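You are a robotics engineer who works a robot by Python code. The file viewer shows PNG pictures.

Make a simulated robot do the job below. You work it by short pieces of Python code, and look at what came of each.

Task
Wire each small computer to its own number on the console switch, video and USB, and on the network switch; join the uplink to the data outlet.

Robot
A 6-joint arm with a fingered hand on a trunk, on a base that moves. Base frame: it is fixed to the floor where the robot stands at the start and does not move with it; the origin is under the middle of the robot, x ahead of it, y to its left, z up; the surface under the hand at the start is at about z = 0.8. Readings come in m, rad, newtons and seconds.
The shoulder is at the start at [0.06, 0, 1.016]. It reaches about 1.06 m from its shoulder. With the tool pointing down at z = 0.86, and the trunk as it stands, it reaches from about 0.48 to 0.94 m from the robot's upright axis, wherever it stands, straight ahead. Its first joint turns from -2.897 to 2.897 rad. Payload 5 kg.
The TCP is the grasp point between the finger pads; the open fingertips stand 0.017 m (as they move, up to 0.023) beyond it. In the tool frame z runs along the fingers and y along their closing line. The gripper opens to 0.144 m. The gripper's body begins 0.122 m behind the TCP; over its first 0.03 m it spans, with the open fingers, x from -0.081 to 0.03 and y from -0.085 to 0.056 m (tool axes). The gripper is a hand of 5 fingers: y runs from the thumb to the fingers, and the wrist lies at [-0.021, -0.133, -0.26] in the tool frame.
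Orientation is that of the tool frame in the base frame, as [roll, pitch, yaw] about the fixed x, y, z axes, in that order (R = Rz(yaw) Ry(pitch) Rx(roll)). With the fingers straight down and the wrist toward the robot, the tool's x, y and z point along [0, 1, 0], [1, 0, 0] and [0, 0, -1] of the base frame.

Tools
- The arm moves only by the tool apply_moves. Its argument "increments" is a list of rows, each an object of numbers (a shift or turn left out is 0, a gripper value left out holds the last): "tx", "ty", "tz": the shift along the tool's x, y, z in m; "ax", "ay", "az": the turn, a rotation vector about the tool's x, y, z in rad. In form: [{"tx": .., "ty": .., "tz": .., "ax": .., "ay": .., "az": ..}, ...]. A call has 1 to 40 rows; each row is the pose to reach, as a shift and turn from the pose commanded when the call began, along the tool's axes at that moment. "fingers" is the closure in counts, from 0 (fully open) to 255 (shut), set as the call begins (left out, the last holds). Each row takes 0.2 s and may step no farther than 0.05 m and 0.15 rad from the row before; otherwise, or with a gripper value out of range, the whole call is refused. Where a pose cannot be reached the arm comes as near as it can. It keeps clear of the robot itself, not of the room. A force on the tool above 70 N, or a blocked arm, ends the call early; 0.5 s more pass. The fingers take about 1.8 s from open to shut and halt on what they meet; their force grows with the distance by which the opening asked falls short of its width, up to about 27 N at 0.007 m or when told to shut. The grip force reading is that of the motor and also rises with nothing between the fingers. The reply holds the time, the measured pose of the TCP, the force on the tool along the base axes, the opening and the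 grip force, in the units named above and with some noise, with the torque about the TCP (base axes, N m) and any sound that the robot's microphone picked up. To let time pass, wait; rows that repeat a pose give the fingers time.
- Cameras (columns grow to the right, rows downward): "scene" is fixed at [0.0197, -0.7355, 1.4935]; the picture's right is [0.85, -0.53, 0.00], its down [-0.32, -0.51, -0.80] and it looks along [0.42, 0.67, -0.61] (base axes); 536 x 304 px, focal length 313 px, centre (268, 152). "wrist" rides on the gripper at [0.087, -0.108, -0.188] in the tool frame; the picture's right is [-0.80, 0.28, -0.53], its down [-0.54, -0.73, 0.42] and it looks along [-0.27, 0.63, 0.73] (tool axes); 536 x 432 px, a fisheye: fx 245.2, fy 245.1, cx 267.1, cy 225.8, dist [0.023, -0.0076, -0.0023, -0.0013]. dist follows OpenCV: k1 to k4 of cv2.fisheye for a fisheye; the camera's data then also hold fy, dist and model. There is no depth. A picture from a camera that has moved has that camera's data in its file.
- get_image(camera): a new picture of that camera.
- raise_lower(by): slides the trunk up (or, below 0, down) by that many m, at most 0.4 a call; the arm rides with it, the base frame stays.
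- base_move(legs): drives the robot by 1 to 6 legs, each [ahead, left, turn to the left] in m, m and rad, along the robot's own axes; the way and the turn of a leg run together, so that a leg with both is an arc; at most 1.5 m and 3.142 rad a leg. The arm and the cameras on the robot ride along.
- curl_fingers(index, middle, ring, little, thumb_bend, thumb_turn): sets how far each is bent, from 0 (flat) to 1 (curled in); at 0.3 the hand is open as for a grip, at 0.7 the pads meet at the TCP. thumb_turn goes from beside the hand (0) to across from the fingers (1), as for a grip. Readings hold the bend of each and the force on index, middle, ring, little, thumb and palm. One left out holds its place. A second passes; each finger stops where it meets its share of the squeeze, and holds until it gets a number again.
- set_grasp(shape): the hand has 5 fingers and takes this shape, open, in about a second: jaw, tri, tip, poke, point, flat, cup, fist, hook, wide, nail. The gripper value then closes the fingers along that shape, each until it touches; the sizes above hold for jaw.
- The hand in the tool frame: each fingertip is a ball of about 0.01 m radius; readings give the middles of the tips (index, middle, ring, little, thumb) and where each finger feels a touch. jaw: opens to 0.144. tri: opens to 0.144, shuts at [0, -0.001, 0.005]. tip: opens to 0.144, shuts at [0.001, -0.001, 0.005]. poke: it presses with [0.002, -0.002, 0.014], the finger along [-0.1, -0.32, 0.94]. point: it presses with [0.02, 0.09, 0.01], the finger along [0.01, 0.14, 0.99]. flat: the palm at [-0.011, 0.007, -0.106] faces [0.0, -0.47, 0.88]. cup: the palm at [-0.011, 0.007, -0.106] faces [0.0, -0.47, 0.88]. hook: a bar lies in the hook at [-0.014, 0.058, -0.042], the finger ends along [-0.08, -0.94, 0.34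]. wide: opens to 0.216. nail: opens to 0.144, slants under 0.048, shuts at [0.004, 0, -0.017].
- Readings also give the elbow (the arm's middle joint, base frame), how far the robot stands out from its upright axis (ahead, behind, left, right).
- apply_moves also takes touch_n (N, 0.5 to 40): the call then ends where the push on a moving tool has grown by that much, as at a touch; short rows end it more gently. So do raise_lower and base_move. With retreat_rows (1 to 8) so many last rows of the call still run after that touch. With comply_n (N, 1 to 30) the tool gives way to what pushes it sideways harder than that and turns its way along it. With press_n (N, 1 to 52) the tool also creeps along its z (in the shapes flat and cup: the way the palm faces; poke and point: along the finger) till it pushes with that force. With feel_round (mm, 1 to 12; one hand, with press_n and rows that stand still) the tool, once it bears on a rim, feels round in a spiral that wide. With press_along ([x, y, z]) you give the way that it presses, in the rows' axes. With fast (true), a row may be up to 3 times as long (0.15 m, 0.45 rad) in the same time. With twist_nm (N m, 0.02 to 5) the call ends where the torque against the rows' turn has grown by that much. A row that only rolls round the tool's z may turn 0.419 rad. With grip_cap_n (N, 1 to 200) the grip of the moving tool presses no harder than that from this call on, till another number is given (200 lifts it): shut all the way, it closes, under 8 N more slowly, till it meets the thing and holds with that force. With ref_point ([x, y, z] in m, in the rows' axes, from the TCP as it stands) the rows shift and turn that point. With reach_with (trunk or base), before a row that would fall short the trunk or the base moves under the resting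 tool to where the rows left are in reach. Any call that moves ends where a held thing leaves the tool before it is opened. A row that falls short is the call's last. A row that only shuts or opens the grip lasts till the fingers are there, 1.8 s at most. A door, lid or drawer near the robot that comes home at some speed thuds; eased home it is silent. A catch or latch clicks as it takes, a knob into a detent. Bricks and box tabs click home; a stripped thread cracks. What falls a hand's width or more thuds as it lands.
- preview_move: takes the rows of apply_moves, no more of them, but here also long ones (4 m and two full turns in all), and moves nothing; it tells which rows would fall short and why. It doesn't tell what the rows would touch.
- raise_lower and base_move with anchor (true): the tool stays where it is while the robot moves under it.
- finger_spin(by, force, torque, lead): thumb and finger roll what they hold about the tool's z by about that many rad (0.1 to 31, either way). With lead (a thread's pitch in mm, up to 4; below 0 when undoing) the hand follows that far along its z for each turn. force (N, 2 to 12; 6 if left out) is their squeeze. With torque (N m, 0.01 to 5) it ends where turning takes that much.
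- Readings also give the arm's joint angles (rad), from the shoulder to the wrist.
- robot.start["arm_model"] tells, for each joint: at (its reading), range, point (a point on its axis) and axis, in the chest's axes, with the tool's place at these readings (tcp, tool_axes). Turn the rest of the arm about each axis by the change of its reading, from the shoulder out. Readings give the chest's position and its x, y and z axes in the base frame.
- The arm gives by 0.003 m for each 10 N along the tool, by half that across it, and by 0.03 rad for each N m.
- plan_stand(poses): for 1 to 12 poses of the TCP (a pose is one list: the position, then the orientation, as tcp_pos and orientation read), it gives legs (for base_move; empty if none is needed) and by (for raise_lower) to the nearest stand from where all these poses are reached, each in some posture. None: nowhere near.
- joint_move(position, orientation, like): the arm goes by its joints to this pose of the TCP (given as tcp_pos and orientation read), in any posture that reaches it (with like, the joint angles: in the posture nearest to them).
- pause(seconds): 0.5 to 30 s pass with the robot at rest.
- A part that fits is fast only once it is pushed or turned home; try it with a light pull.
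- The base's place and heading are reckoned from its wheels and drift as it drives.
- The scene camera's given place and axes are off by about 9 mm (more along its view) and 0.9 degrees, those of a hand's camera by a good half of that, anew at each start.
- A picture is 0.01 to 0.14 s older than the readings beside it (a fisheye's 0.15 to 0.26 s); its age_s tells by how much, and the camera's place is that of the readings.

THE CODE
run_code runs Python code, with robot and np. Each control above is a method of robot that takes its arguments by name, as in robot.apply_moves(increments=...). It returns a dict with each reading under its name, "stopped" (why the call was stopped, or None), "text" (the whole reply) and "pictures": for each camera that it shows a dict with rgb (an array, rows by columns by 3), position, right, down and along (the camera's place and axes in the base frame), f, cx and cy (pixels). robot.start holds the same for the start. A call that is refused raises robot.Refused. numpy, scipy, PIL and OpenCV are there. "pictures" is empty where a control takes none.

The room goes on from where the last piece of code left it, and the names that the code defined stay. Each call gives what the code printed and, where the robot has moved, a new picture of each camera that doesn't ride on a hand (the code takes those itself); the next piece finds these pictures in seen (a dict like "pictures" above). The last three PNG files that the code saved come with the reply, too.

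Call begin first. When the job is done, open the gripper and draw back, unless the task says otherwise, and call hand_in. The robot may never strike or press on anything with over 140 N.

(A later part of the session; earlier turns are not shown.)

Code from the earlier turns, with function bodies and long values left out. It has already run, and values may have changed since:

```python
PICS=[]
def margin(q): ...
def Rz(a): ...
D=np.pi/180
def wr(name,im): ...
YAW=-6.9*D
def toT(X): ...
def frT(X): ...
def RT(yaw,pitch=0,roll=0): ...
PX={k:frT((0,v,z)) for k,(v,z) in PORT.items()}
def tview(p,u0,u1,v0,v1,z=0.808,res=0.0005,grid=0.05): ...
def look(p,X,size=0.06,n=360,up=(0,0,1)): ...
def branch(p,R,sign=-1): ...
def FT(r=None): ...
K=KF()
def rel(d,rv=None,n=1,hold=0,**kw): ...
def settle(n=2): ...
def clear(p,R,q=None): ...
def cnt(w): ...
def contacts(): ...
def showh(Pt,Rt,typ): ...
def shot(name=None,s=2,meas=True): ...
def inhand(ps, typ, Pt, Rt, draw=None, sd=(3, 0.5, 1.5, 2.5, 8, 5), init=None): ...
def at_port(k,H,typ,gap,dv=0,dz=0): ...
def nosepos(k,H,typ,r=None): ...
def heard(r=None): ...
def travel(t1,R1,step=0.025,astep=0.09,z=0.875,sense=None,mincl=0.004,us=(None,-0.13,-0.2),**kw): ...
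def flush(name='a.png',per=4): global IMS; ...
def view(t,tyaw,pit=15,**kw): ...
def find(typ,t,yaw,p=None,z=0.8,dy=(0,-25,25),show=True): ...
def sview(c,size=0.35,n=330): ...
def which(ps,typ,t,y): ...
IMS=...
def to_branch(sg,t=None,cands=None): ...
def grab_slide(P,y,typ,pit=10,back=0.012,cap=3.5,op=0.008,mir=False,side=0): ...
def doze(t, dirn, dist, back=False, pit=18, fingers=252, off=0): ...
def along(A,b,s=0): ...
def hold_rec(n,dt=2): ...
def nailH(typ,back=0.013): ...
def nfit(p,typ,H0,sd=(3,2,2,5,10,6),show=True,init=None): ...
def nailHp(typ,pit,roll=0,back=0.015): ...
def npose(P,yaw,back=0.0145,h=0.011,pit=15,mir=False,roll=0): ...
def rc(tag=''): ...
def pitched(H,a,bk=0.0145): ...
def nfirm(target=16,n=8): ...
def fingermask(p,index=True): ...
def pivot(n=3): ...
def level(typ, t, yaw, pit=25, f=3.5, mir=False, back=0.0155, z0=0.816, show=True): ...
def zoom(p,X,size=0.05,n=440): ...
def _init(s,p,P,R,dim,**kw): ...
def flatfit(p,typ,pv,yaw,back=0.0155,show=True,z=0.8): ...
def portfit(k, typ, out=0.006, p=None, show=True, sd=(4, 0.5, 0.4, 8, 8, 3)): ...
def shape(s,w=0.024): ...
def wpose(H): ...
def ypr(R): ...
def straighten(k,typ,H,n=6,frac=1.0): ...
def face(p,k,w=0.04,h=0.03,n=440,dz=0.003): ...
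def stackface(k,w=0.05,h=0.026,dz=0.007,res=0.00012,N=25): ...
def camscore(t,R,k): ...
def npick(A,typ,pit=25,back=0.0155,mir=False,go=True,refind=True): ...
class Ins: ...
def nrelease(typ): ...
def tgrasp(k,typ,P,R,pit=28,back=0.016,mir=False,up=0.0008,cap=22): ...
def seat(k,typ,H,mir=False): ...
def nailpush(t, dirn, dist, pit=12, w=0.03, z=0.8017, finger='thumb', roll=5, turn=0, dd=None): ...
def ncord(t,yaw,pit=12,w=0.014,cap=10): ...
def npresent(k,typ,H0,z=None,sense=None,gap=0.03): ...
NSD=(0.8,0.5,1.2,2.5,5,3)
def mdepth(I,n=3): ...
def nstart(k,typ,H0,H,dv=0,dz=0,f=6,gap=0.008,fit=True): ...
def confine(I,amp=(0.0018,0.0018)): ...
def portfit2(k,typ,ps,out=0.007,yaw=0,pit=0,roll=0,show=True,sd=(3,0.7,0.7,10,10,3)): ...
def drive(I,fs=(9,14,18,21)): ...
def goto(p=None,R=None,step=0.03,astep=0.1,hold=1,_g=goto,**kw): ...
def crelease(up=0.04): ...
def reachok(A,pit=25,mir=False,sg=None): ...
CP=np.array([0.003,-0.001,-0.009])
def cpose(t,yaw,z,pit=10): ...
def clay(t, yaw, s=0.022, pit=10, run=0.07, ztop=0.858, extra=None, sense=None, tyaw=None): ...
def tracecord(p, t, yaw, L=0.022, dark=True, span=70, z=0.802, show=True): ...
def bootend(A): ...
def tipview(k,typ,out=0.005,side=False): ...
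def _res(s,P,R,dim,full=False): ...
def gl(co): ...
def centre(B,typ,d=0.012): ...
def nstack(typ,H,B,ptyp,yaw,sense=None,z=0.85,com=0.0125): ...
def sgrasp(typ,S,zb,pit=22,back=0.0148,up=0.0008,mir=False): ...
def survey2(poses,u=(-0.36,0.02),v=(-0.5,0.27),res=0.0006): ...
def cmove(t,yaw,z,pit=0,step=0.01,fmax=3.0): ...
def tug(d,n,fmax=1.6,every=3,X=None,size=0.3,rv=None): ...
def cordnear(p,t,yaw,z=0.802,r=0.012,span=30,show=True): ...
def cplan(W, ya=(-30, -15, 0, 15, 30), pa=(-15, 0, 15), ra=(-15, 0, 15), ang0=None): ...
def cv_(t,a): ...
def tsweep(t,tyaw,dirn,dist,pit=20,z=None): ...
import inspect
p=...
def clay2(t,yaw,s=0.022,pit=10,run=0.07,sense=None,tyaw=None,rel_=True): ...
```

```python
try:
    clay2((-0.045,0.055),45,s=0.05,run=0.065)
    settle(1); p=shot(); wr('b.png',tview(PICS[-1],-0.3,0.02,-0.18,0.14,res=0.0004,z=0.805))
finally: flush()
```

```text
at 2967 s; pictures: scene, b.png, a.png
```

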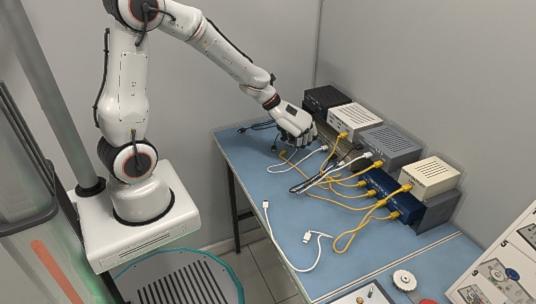

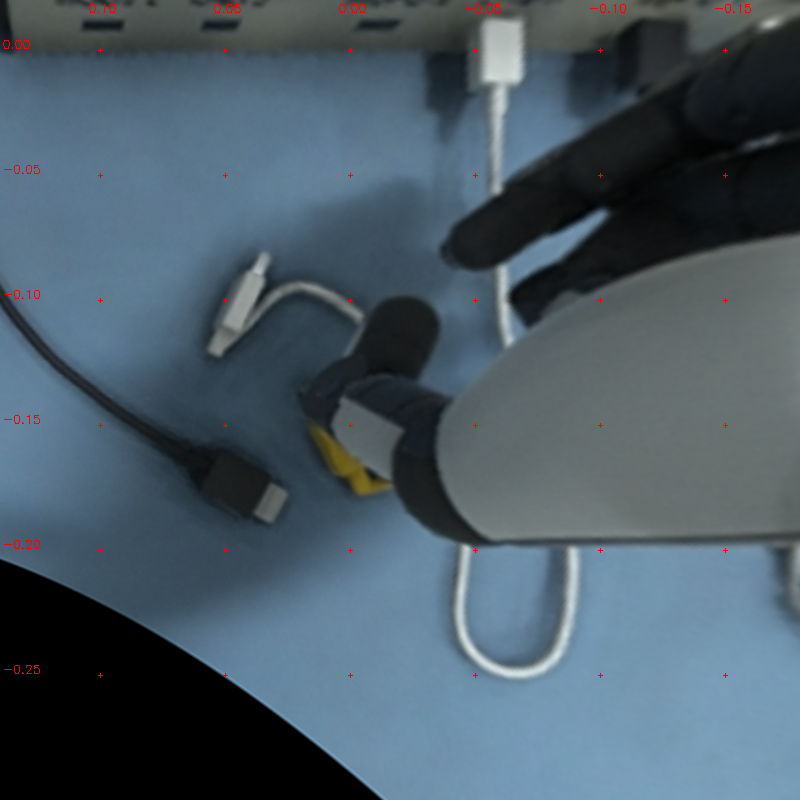

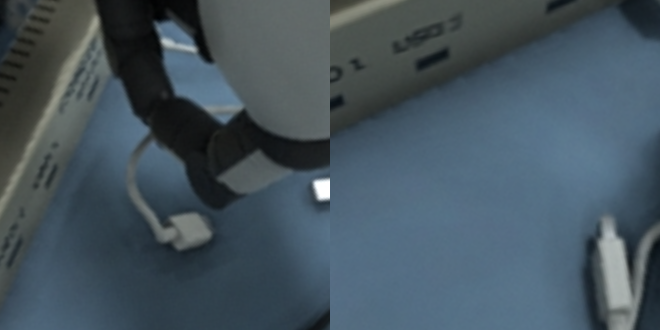

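```python
try:
    q,y=cordnear(p,(-0.099,0.005),62,z=0.803,r=0.006,span=16)
    ncord(q,y,pit=10)
    X=frT((-0.095,0.02,0.805))
    tug(np.array([0.005,-0.007,0]),4,X=X,size=0.16,every=2)
finally: flush()
```

```text
cord at [-0.0999  0.0055] heading 62 score 110
ball h 12.3
cord w 0.0003 ff 0.7 4.9 F [-0.9  0.4  5.8] [[-1.6, -0.1, 9.0], [-5.1, 8.9, 11.1]] [[5.7, 6.0, -15.1], [3.3, -10.4, -18.2]]
cord up w 0.0003 ff 0.0 0.1 F [ 0.4 -0.   0.4] None [[5.7, 6.0, -15.1], [3.4, -11.0, -16.8]]
[-0.094  0.002  0.805] [-0.1 -0.5  0.2]
[-0.088 -0.005  0.804] [-0.1  0.   0.1]
[-0.084 -0.012  0.804] [-0.3 -0.  -0.1]
[-0.079 -0.019  0.804] [-0.2 -0.1 -0.1]
at 2989 s; pictures: scene, a.png
```

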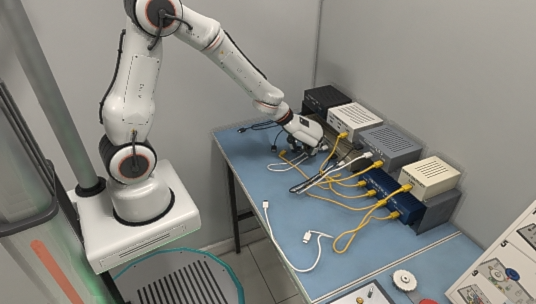

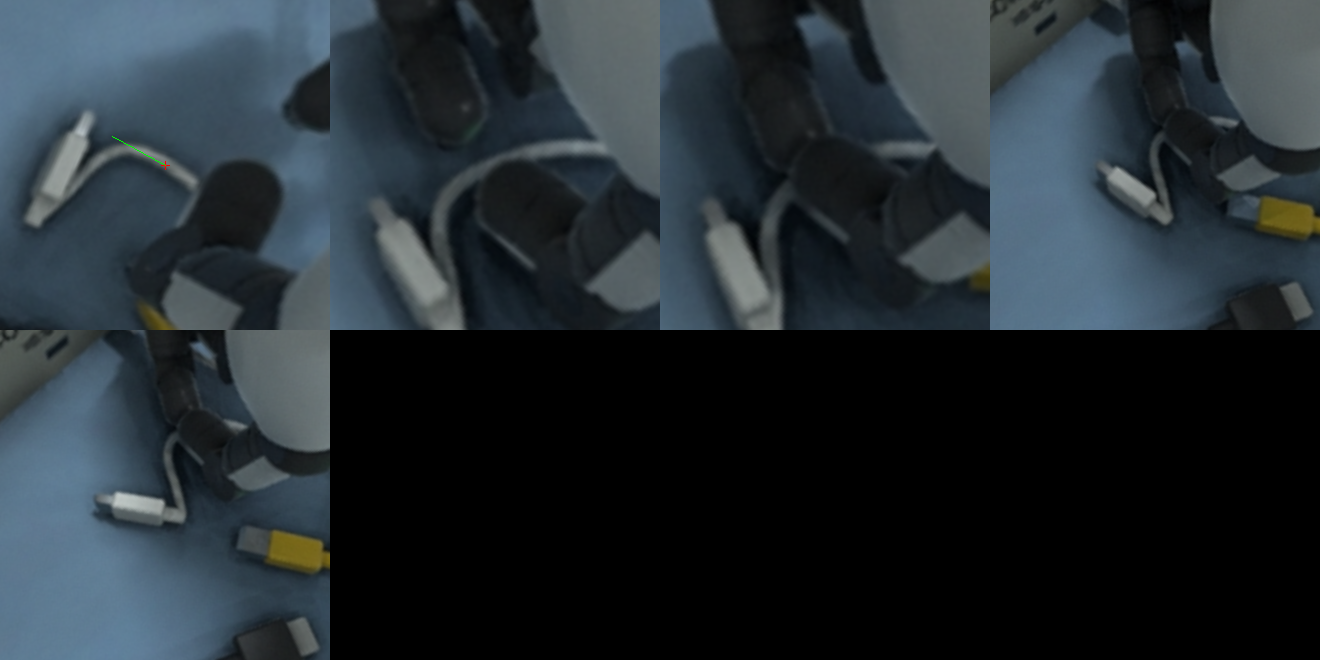

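```python
try:
    tug(np.array([-0.006,-0.004,0]),3,X=X,size=0.16,every=3)
    crelease(0.04); p=view((-0.09,0.025),25,pit=15)
    wr('b.png',tview(PICS[-1],-0.26,0.0,-0.12,0.14,res=0.00035,z=0.805))
    A=find('Us',(-0.085,0.03),30,p); B=find('L',(-0.146,0.007),20,p)
finally: flush()
```

```text
[-0.085 -0.023  0.804] [0.1 0.5 0.5]
[-0.091 -0.027  0.804] [0.4 0.6 0.2]
[-0.097 -0.031  0.804] [-0.1  0.1  0.2]
find Us [-0.0861  0.0282  0.8079] yaw 33.2 [0.38]
find L [-0.1444  0.0064  0.8056] yaw 29.0 [0.01]
at 3001 s; pictures: scene, b.png, a.png
```

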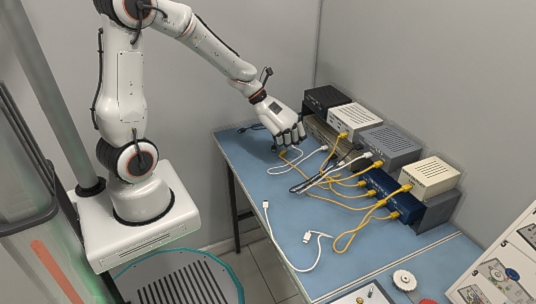

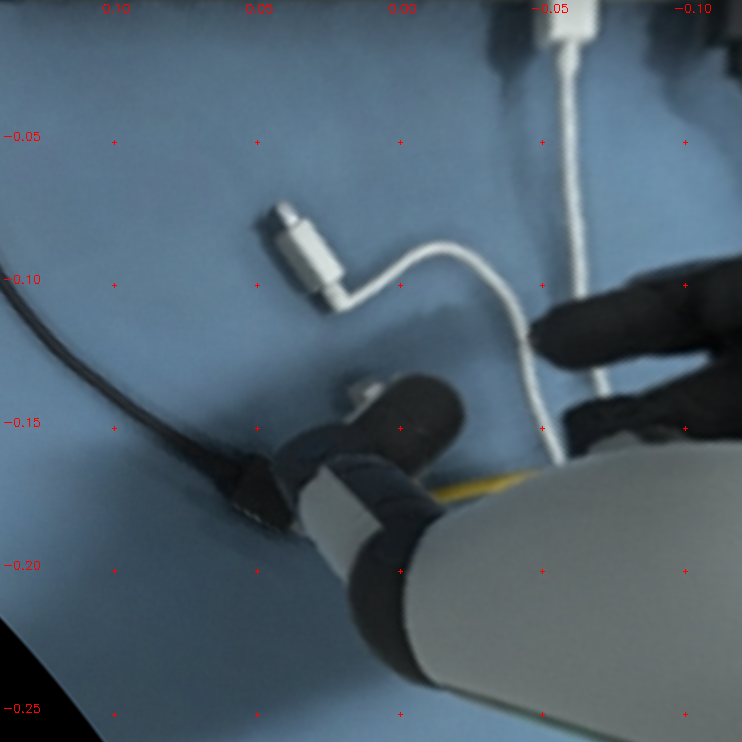

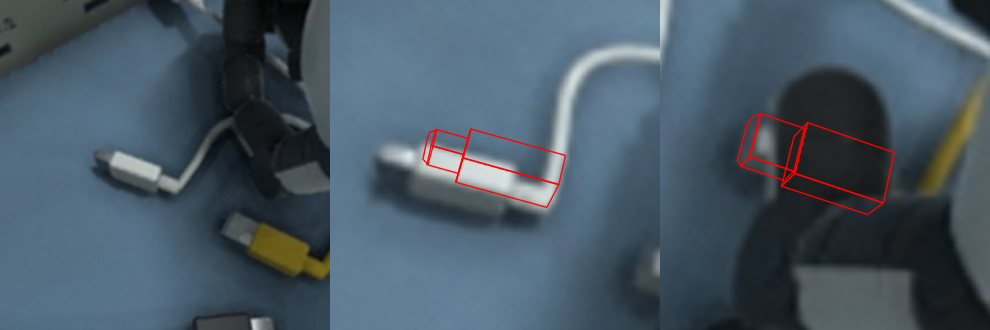

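```python
try:
    A=find('Us',(-0.078,0.039),34,p)
    c=toT(A[0]-Rz(YAW+A[1]*D)@[0.011,0.009,0])[:2]; print(c)
    nailpush(c,A[1]+90,0.017,pit=12,w=0.036,z=0.8125,finger='index',roll=5)
    p=view((-0.085,0.04),20,pit=15)
    wr('b.png',tview(PICS[-1],-0.26,0.0,-0.12,0.14,res=0.00035,z=0.805))
    A=find('U',(-0.085,0.048),34,p)
finally: flush()
```

```text
find Us [-0.0809  0.0397  0.8079] yaw 36.1 [0.27]
[-0.0845  0.0259]
other nail higher by 4.0
pushed T [-0.1107  0.0577  0.8085] F [ 0.2  0.3 -0.2] w 0.0362 ff [0.0, 0.0] tips [[3.3, 30.6, -16.0], [2.3, -29.9, -17.2]] touch None 
find U [-0.0858  0.0456  0.804 ] yaw 39.1 [0.42]
at 3014 s; pictures: scene, b.png, a.png
```

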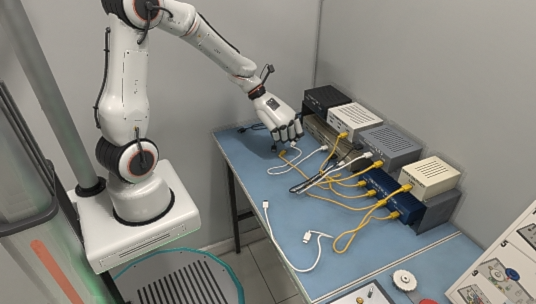

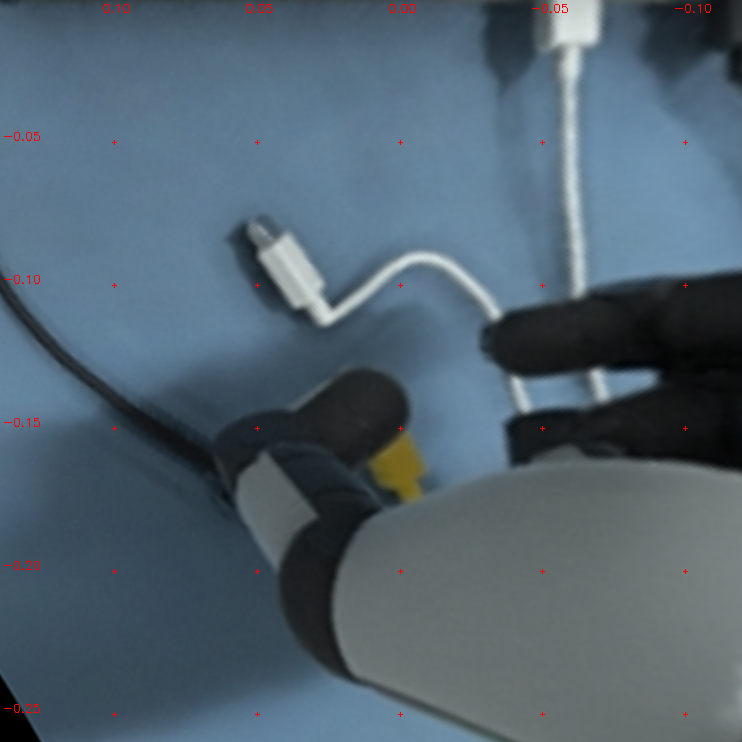

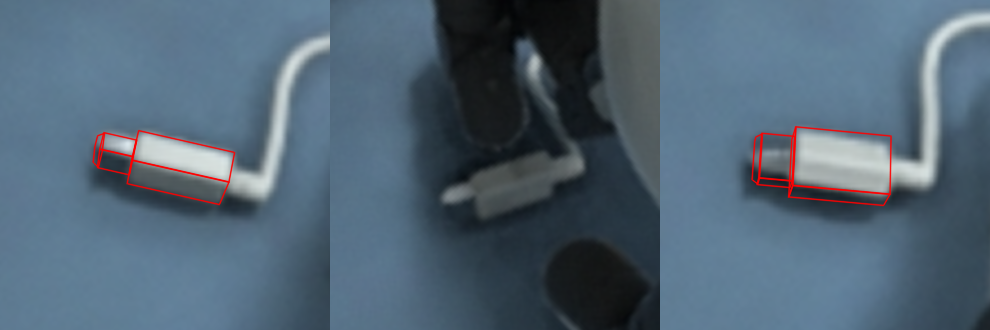

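```python
try:
    travel((-0.25,-0.07,0.88),RT(0,10),z=0.87); settle(1); p=shot()
    wr('b.png',tview(PICS[-1],-0.33,-0.03,-0.2,0.12,res=0.0004,z=0.803))
finally: flush()
```

```text
at 3018 s; pictures: scene, b.png
```

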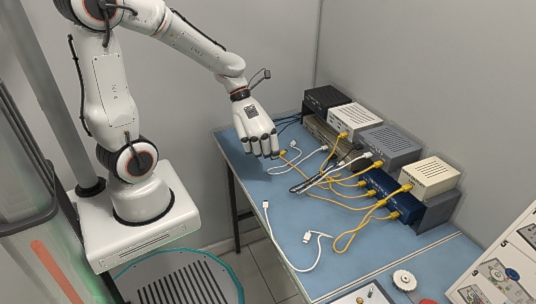

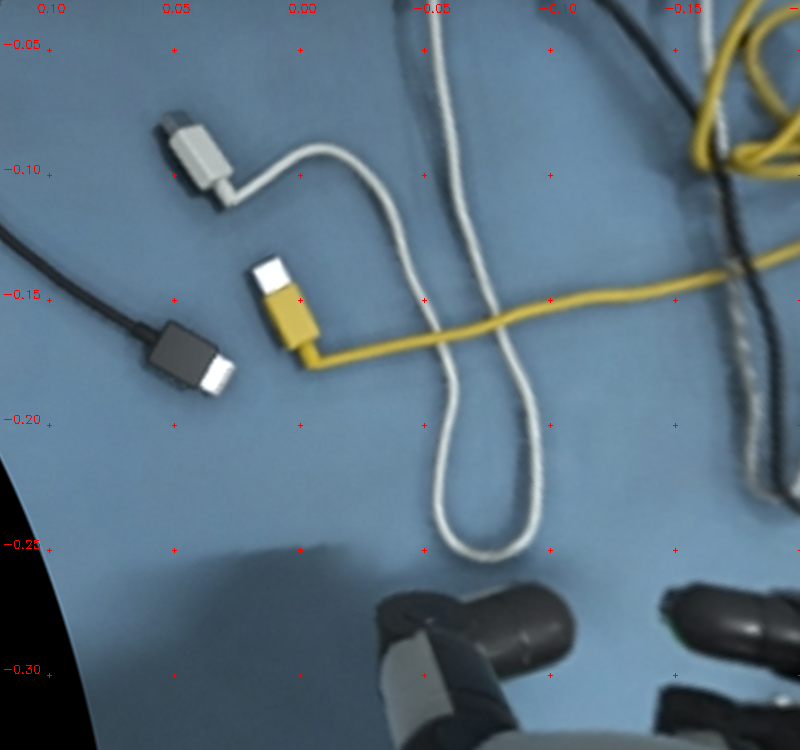

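```python
try:
    q,y=cordnear(p,(-0.205,-0.058),-8,z=0.802,r=0.006,span=12)
    ncord(q,y,pit=10)
    X=frT((-0.12,0.0,0.805))
    tug(np.array([-0.009,0.0,0]),4,X=X,size=0.2,every=2)
finally: flush()
```

```text
cord at [-0.2052 -0.0591] heading -12 score 149
ball h 11.2
cord w 0.0003 ff 1.6 1.9 F [-0.7  0.2  4.2] [[-2.5, -3.2, 9.2], [-4.5, 9.3, 9.9]] [[5.5, 6.9, -15.6], [2.9, -9.9, -18.1]]
cord up w 0.0003 ff 0.0 0.0 F [ 0.9 -0.5 -1. ] None [[4.5, 7.2, -15.3], [2.9, -9.9, -18.1]]
[-0.21  -0.059  0.804] [ 0.1 -0.1 -0.2]
[-0.219 -0.059  0.804] [-0.3  0.  -0.3]
[-0.228 -0.059  0.804] [-0.4  0.3 -0.4]
[-0.237 -0.059  0.804] [0.2 0.  0.1]
at 3039 s; pictures: scene, a.png
```

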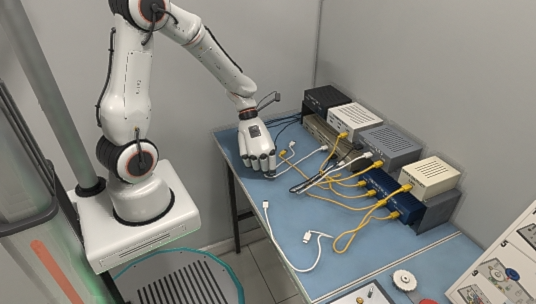

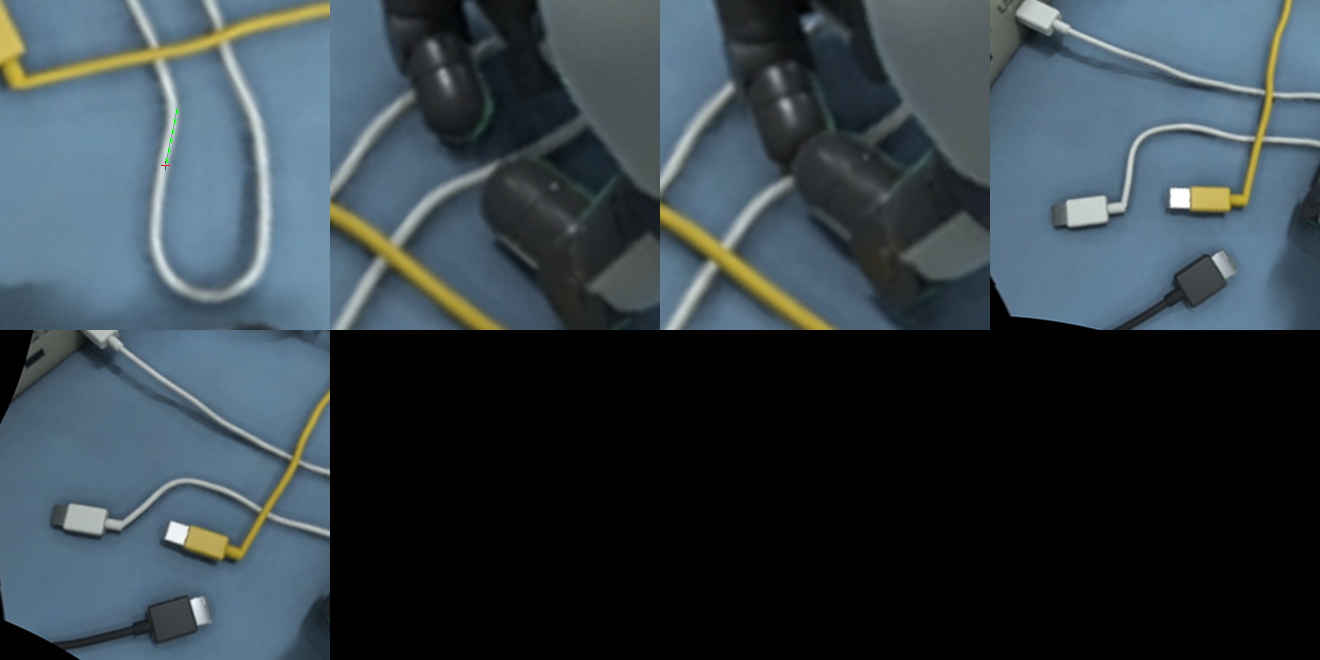

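```python
try:
    tug(np.array([-0.007,0.0,0]),1,X=X,size=0.2,every=1)
    crelease(0.04); p=view((-0.13,0.0),10,pit=15)
    wr('b.png',tview(PICS[-1],-0.26,0.0,-0.12,0.14,res=0.00035,z=0.805))
    A=find('U',(-0.088,0.042),40,p); B=find('L',(-0.146,0.007),20,p)
    for pit in (15,20): reachok(A,pit)
finally: flush()
```

```text
[-0.244 -0.059  0.804] [ 0.2 -0.2  0.4]
find U [-0.09    0.0498  0.804 ] yaw 39.7 [0.22]
find L [-0.1475  0.0095  0.8056] yaw 26.6 [0.23]
reach 15 (array([-0.28,  0.32,  0.  ,  2.17, -1.41,  0.67,  2.25]), np.float64(0.4), {'table': -0.0, 'dev': 0.061, 'wall': 0.088, 'back': 0.194})
reach 20 (array([-0.27,  0.3 ,  0.  ,  2.23, -1.58,  0.61,  2.49]), np.float64(0.34), {'table': 0.0, 'dev': 0.063, 'wall': 0.098, 'back': 0.196})
at 3047 s; pictures: scene, b.png, a.png
```

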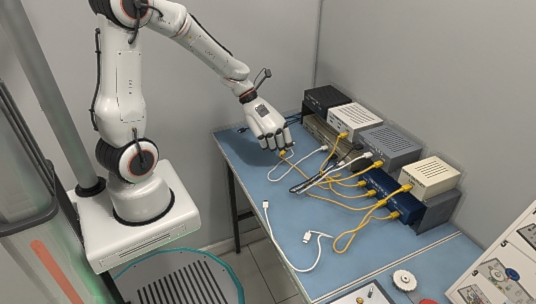

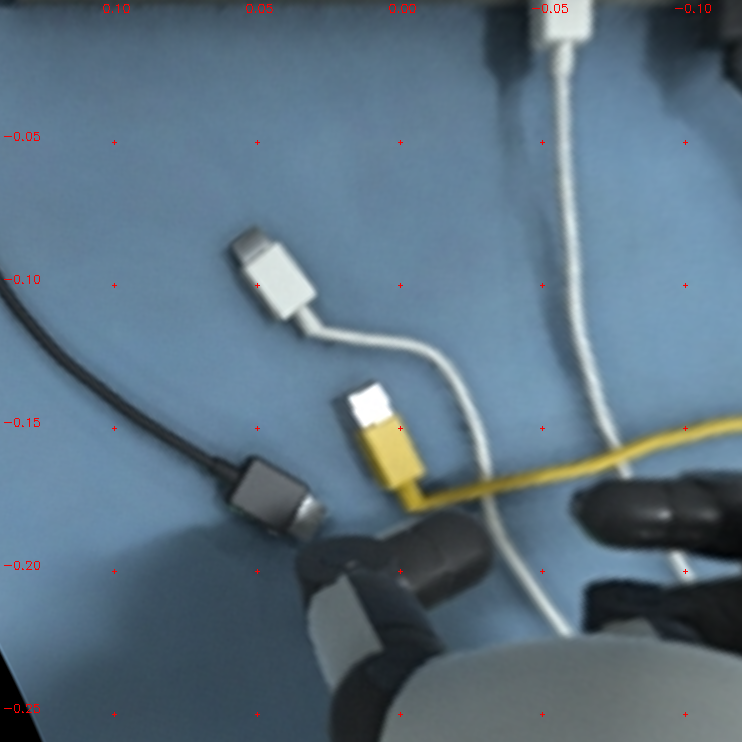

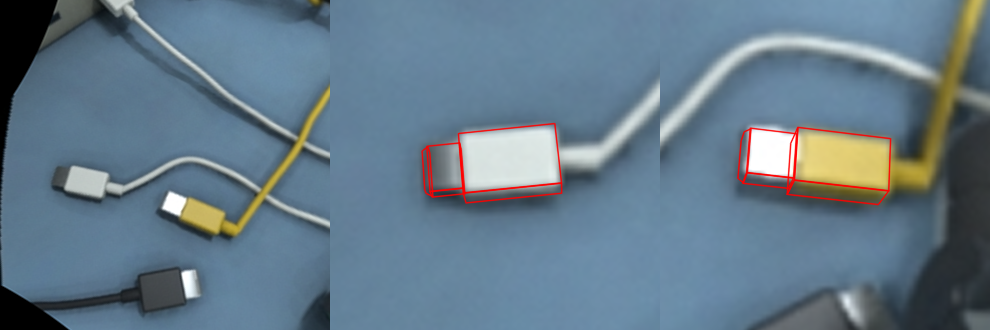

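```python
try:
    H0=npick(A,'U',pit=20); rel((0,0,0.016),n=3,hold=1); rc('up')
    g,Rp=at_port('KU1',H0,'U',-0.004); q=branch(g,Rp,1); print(np.round(q,2),margin(q),clear(g,Rp,q))
    H=npresent('KU1','U',H0,z=0.83)
finally: flush()
```

```text
find U [-0.0888  0.0499  0.804 ] yaw 37.7 [0.02]
ball h 12.8
down w 0.0271 ff 1.7 3.9 F [-0.8  0.5  5.8] [[-7.2, -8.4, 9.2], [-5.9, 8.3, 10.9]] [[3.3, 24.0, -16.1], [3.9, -24.1, -17.9]]
shut w 0.0094 ff 17.0 19.2 F [-0.4  0.8  3.8] [[-5.1, -7.6, 6.0], [-4.0, 9.2, 6.9]] [[5.1, 13.7, -15.9], [3.1, -18.0, -17.7]]
  nose [24.1 -2.2 -1.1] roll 0.1 yaw 1.2 pitch 19.8 contacts in plug [[-16.0, -8.0, 2.6], [-16.0, 8.3, 2.4]]
up w 0.0086 ff 6.9 6.5 F [-0.6 -1.  -1.3] [[-0.6, -6.3, 2.9], [-0.2, 8.4, 4.9]] [[4.3, 12.7, -14.3], [3.1, -18.0, -17.7]]
[-0.35  0.65  0.    1.6  -1.19  1.33  2.27] 0.7296286780157342 {'table': np.float64(-0.004), 'dev': np.float64(0.008), 'wall': np.float64(0.008), 'back': np.float64(0.101)}
at KU1 w 0.0064 ff 10.0 12.0 F [ 0.1  0.1 -0.1] [[-3.8, -5.9, 6.3], [-6.3, 6.4, 10.4]] [[4.8, 12.0, -16.4], [4.5, -16.8, -16.6]]
  nose [24.7 -3.5 -1.2] roll -2.8 yaw 2.1 pitch 17.3 contacts in plug [[-16.5, -8.3, 1.1], [-15.7, 7.7, -1.9]]
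at 3069 s; pictures: scene, a.png
```

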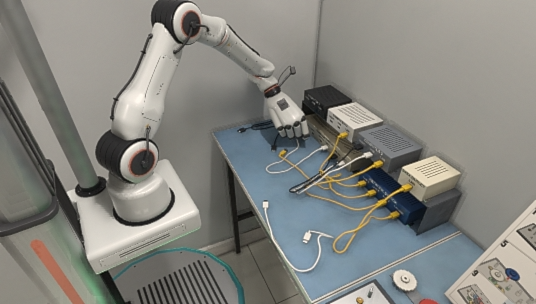

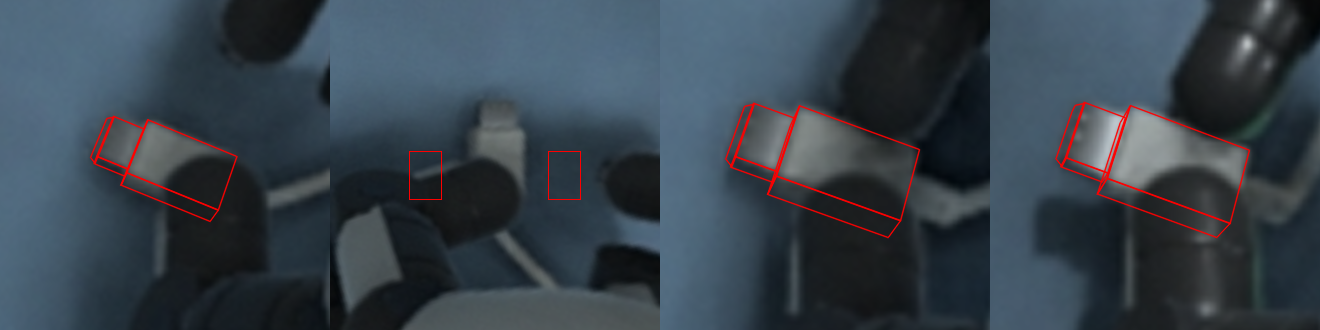

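```python
try:
    I=nstart('KU1','U',H0,H,gap=0.005,f=4.8); print('depth',I.depth())
    shot(); Hc=inhand([PICS[-1]],'U',*I.H,IMS,sd=(2,1,1.2,2,8,8)); showh(*Hc,'U'); print(np.round(nosepos('KU1',Hc,'U'),1))
finally: flush()
```

```text
nose [22.5 -3.3 -2.2] roll -0.3 yaw 3.1 pitch 16.9 contacts in plug [[-13.6, -8.4, 3.5], [-13.1, 7.2, -2.2]]
  nose [24.2 -2.2 -1.2] roll 0.1 yaw 1.1 pitch 19.7 contacts in plug [[-15.2, -8.1, 1.5], [-15.6, 7.9, -3.3]]
 x [-0.5  0.   0. ] a [0. 0. 0.] F [-1.  -0.4  0.3] d -0.9 ff 8.2 8.6
 x [0.7 0.  0. ] a [0. 0. 0.] F [-2.9  0.2  0.1] d -0.6 ff 14.9 15.8
 x [1.5 0.  0. ] a [0. 0. 0.] F [-4.1  0.6  0.8] d -0.3 ff 16.7 18.0
nose [1.4 0.9 1.2]
 w 0.0061 ff 16.6 18.1 F [-4.3  1.   0.5] [[-4.2, -6.3, 6.8], [-2.3, 6.6, 11.2]] [[4.1, 13.0, -15.0], [4.1, -16.0, -17.7]]
depth -0.33204838120521973
  nose [23.4 -2.8 -3.8] roll -0.2 yaw 1.6 pitch 13.2 contacts in plug [[-15.2, -9.2, -0.1], [-12.4, 7.0, -1.6]]
[-0.2  1.6  3.3]
at 3079 s; pictures: scene, a.png
```

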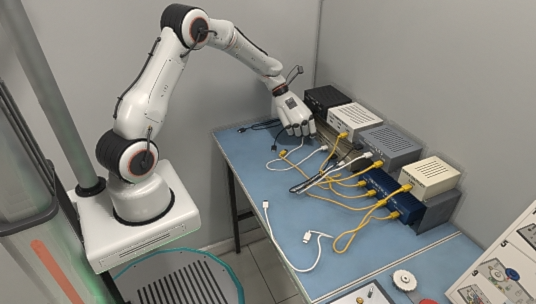

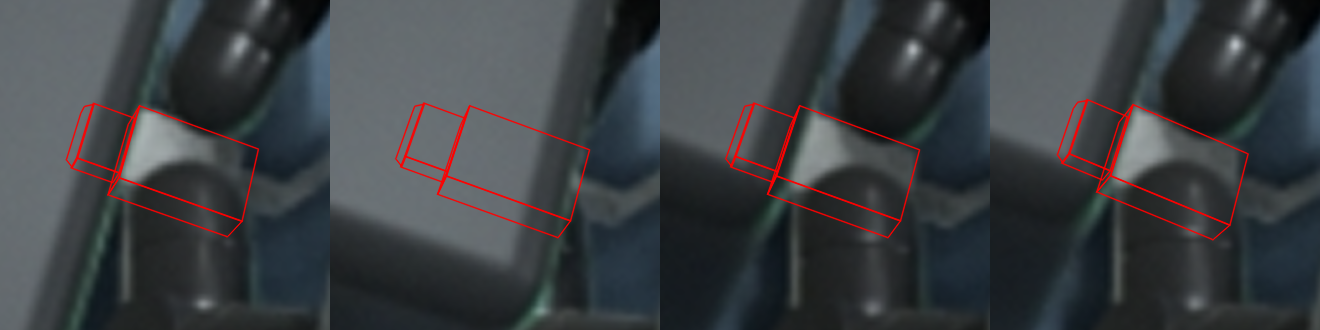

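```python
try:
    g,Rp=at_port('KU1',H,'U',0.022); goto(g,Rp,step=0.005); settle(1); shot(); H=inhand([PICS[-1]],'U',*H0,IMS,sd=NSD); showh(*H,'U')
    shot(); H=inhand([PICS[-1]],'U',*H,IMS,sd=NSD); showh(*H,'U')
    I=nstart('KU1','U',H0,H,gap=0.005,f=4.6,fit=False); print('depth',I.depth())
finally: flush()
```

```text
nose [23.9 -2.3 -0.8] roll -2.6 yaw 1.2 pitch 18.7 contacts in plug [[-14.7, -8.2, 2.7], [-13.7, 7.6, -1.1]]
  nose [24.  -2.2 -0.8] roll -4.8 yaw 1.4 pitch 17.7 contacts in plug [[-15.0, -7.7, 3.4], [-14.3, 7.8, 0.6]]
 x [-0.5  0.   0. ] a [0. 0. 0.] F [ 0.4 -0.2  0.2] d -0.3 ff 7.7 8.1
 x [0.7 0.  0. ] a [0. 0. 0.] F [-0.3 -0.3 -0.1] d 0.6 ff 7.7 8.1
 x [1.9 0.  0. ] a [0. 0. 0.] F [-2.4  0.4  0.1] d 0.8 ff 14.9 15.9
 x [2.9 0.  0. ] a [0. 0. 0.] F [-4.7 -0.2  1.1] d 0.8 ff 17.0 17.6
nose [1.8 0.1 0.1]
 w 0.0064 ff 17.0 17.5 F [-4.9 -0.5  0.6] [[-3.7, -5.0, 5.6], [-1.7, 7.4, 10.8]] [[5.9, 12.2, -15.9], [2.8, -15.7, -18.1]]
depth 0.7777558518306282
at 3089 s; pictures: scene, a.png
```

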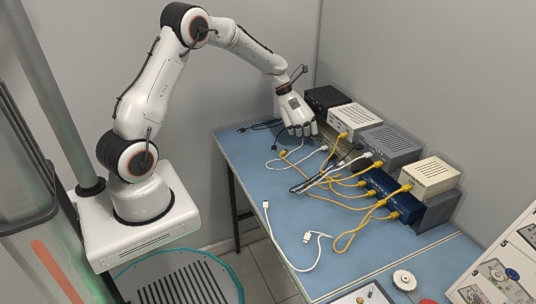

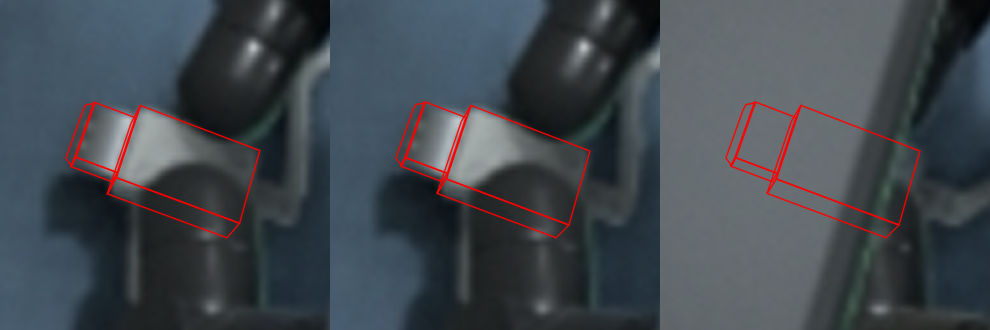

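```python
I.x[0]=-0.002; I.go(); I.say()
import types
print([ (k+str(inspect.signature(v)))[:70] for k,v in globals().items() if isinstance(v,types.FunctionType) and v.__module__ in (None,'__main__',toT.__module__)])
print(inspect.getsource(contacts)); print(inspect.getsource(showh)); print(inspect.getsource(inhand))
```

```text
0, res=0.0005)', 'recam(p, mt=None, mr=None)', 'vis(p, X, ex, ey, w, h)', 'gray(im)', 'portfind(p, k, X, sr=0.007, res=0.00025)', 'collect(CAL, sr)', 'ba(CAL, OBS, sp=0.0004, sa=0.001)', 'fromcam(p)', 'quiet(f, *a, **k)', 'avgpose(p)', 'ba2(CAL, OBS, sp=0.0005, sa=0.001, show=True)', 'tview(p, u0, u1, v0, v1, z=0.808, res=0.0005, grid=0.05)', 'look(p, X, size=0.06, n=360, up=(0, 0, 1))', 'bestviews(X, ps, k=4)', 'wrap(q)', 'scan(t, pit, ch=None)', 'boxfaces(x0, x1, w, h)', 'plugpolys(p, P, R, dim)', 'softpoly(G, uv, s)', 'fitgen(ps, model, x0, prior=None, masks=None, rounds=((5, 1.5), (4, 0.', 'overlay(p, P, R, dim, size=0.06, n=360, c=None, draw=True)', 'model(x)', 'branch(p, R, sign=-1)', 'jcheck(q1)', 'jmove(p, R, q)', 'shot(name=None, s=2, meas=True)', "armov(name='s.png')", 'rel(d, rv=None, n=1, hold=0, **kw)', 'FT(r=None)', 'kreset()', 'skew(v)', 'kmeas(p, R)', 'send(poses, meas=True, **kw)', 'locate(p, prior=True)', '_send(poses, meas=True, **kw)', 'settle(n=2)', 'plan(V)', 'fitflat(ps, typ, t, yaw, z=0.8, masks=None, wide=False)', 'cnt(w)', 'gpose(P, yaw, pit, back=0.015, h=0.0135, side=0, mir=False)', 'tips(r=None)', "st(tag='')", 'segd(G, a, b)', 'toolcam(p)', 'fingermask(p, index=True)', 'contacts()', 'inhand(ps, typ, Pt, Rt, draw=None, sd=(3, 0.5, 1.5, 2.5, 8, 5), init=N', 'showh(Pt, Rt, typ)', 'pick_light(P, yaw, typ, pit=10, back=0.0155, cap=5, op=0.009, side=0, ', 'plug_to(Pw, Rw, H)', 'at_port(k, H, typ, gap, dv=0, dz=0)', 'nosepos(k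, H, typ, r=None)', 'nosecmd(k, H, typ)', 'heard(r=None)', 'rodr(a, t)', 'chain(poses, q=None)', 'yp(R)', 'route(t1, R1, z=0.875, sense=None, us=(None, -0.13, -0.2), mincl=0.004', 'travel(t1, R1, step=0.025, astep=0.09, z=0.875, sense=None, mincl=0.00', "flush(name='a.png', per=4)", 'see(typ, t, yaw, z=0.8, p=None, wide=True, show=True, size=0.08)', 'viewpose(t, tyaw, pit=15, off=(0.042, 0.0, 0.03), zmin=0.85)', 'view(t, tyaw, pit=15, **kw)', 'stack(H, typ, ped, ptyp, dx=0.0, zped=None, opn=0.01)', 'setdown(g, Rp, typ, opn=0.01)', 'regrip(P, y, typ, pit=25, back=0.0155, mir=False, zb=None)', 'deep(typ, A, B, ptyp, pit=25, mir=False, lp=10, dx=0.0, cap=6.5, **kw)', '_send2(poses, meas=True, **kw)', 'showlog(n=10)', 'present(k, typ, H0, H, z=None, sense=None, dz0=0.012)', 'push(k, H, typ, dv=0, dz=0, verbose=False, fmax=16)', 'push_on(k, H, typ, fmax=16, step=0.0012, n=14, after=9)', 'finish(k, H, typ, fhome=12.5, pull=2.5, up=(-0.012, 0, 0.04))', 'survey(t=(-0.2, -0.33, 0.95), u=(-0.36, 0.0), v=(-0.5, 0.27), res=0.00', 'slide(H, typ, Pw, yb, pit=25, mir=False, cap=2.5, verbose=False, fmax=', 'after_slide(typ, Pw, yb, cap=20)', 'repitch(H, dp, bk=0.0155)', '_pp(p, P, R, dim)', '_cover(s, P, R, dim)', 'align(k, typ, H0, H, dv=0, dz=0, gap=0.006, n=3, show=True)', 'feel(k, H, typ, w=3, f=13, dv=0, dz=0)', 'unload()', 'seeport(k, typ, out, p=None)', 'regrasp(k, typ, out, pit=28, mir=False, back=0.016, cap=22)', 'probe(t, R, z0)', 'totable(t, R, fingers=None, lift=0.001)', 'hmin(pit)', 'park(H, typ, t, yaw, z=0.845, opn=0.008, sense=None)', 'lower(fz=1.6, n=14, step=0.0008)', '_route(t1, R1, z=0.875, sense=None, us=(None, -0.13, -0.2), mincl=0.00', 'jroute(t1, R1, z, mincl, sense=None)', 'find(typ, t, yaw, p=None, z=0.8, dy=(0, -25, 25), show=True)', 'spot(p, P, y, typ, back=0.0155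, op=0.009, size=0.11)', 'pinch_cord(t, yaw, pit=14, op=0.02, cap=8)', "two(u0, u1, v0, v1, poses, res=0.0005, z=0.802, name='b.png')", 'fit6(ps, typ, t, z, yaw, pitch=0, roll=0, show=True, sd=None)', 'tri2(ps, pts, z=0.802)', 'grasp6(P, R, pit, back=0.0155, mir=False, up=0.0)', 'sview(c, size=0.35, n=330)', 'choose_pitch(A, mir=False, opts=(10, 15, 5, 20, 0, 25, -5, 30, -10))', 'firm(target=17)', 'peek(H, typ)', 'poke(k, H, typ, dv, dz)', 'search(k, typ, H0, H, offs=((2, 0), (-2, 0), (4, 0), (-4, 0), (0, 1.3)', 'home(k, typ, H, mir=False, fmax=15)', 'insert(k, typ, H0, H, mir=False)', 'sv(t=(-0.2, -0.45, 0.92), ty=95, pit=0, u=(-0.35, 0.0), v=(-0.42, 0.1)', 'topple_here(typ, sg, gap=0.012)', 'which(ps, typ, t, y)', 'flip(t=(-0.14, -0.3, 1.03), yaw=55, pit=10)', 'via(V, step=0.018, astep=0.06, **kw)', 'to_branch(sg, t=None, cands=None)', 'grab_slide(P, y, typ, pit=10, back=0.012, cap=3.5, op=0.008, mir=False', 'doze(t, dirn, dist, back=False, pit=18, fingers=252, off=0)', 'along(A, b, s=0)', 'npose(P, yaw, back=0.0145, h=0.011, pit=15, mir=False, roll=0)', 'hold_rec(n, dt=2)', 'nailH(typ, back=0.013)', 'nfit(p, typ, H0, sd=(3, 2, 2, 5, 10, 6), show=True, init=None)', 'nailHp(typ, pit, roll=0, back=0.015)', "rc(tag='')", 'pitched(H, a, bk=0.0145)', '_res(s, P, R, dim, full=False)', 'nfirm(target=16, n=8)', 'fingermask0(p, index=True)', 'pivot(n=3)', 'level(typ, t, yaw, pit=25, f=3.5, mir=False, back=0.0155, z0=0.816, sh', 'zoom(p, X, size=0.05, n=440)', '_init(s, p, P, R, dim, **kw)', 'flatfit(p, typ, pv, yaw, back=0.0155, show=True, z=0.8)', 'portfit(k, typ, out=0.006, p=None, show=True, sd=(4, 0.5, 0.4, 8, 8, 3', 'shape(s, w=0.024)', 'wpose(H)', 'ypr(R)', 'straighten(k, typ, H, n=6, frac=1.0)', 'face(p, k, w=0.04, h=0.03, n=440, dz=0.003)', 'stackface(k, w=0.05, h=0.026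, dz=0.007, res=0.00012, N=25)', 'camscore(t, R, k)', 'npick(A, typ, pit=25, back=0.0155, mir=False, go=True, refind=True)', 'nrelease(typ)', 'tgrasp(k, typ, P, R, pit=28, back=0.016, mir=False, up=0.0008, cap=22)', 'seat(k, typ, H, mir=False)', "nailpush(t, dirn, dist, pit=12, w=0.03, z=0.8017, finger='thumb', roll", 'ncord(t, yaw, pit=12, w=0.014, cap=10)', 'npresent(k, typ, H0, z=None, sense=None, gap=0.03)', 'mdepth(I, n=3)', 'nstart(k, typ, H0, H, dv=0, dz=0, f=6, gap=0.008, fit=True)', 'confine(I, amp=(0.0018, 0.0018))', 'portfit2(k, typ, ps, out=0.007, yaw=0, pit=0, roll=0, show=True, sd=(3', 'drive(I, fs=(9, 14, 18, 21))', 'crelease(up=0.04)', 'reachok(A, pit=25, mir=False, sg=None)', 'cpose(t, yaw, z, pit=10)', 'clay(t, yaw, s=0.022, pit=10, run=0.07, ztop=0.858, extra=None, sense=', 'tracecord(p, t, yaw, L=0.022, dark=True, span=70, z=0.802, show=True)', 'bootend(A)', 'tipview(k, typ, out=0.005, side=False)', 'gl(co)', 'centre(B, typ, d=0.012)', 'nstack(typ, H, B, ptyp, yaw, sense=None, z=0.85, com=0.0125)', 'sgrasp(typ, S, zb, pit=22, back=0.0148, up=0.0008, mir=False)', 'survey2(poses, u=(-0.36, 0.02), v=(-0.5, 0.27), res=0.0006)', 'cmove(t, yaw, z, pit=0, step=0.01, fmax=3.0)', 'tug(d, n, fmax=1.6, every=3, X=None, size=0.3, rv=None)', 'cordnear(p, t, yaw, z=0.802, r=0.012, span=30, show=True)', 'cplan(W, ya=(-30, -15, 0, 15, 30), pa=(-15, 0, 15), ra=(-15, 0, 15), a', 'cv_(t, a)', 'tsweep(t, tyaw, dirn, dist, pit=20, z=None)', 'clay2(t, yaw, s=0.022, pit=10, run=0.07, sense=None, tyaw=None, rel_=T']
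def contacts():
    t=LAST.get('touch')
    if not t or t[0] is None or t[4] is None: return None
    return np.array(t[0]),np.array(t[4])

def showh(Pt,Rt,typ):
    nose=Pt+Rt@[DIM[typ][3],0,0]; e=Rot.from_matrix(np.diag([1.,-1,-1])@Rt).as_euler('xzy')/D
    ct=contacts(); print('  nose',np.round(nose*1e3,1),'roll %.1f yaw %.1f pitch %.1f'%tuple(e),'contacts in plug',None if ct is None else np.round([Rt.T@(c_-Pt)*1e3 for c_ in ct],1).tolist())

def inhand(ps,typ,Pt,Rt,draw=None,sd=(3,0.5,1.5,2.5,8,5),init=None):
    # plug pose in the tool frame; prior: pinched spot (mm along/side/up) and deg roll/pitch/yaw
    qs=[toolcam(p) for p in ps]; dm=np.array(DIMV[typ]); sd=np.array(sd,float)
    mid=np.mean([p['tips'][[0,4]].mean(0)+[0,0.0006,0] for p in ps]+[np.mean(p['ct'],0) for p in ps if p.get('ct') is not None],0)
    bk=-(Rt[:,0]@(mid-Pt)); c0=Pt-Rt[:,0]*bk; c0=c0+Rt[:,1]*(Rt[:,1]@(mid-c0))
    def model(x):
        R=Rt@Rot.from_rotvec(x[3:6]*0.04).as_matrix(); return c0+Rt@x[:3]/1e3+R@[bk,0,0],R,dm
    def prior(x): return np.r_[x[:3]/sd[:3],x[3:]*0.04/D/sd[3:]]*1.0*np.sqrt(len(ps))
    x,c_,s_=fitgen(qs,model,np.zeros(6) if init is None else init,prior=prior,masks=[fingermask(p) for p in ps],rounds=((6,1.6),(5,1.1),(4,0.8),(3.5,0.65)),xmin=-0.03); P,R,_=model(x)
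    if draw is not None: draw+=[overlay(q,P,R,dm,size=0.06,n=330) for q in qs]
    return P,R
at 3090 s; pictures: scene
```

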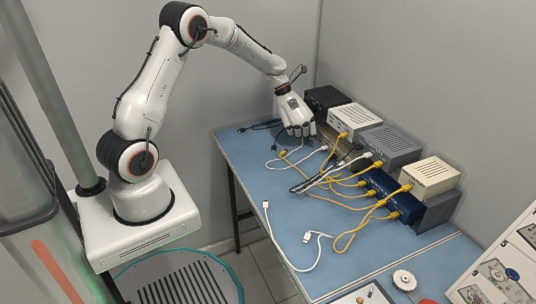

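```python
print(np.round(toT(PX['KU1']),4),np.round(toT(PX['KU2']),4),np.round(toT(PX['KV1']),4),np.round(toT(PX['KV2']),4),np.round(toT(PX['KU3']),4),np.round(toT(PX['KV3']),4))
for k in ('C1V','C1U','C1L','C2V','C2U','C2L','C3V','C3U','C3L'): print(k,np.round(toT(PX[k]),4))
```

```text
[-0.      0.0561  0.8193] [-0.     -0.0468  0.8193] [0.     0.1    0.8193] [ 0.     -0.0027  0.8193] [-0.     -0.1499  0.8193] [ 0.     -0.1058  0.8193]
C1V [0.     0.115  0.9315]
C1U [0.     0.07   0.9315]
C1L [0.     0.025  0.9315]
C2V [ 0.     -0.0498  0.9315]
C2U [ 0.     -0.0948  0.9315]
C2L [ 0.     -0.1399  0.9315]
C3V [ 0.     -0.2149  0.9315]
C3U [ 0.     -0.26    0.9315]
C3L [ 0.     -0.305   0.9315]
at 3090 s; pictures: none, as the robot has not moved
```

```python
def hunt(I,offs=((0.6,1.1),(-0.6,-1.1),(1.2,2.2),(-1.2,-2.2),(1.1,-0.6),(-1.1,0.6)),f=4.4,dmin=1.8):
    for dv,dz in offs:
        I.x[0]=-0.002; I.go(hold=1); I.x[1:]=np.array([dv,dz])/1e3; I.go(hold=1); I.x[0]=-0.0003; I.go(); I.press(f,step=0.0012,v=False); I.say('hunt %.1f %.1f'%(dv,dz)+str(np.round(nosepos(I.k,I.H,I.typ),1)))
        if I.depth()>dmin: return True
    return False
try:
    ok=hunt(I); print(ok); rc()
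finally: flush()
```

```text
hunt 0.6 1.1[10.3  0.   1.2] x [11.7  0.6  1.1] a [0. 0. 0.] F [-1.7  0.4  1.6] d 10.9 ff 12.4 13.2
True
 w 0.0059 ff 12.4 13.2 F [-1.7  0.4  1.6] [[-5.9, -6.7, 9.4], [-4.9, 5.6, 12.1]] [[4.4, 11.7, -16.1], [3.1, -15.7, -18.3]]
at 3100 s; pictures: scene
```

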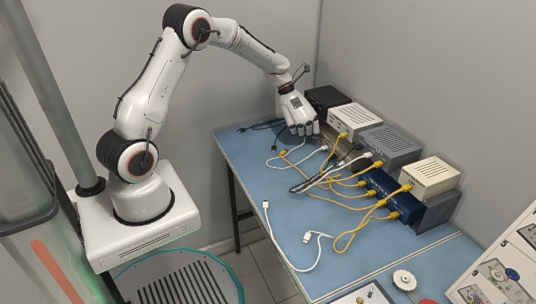

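```python
try:
    print(confine(I,amp=(0.0015,0.0008))); rc()
    p=shot('b.png'); sview((-0.02,0.056,0.82),0.2)
finally: flush()
```

```text
probe x [11.7  2.1  1.1] a [0. 0. 0.] F [-1.8 -0.9  1. ] d 10.9 ff 16.5 16.9
STOP stopped in row 4: the held thing left the tool; the commanded pose is now the measured one

Traceback (most recent call last):
  File "code274", line 2, in <module>
    print(confine(I,amp=(0.0015,0.0008))); rc()
          ~~~~~~~^^^^^^^^^^^^^^^^^^^^^^^
  File "code177", line 5, in confine
    for d in (1,-1): I.x[ax]=x0+d*amp[ax-1]; fs.append(I.go()[ax]); I.say('probe')
                                                       ~~~~^^
  File "code161", line 7, in go
    if contacts() is None: raise RuntimeError('lost')
                           ^^^^^^^^^^^^^^^^^^^^^^^^^^
RuntimeError: lost
at 3103 s; pictures: scene
```

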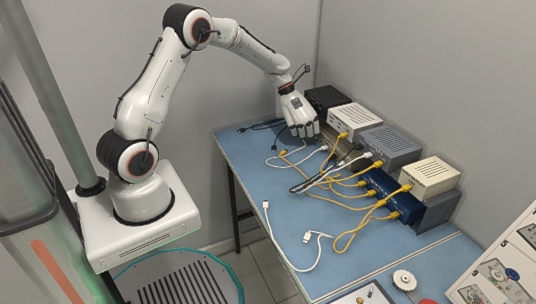

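```python
try:
    print(heard())
    rel((0,0,0.006),hold=2,fingers=cnt(0.026)); rel((-0.008,0,0.02),n=3); rel((-0.04,-0.01,0.015),n=3); settle(1)
    p=shot('b.png'); IMS.append(look(p,frT((-0.025,0.056,0.81)),0.1,330))
finally: flush()
```

```text
[]
at 3107 s; pictures: scene, b.png, a.png
```

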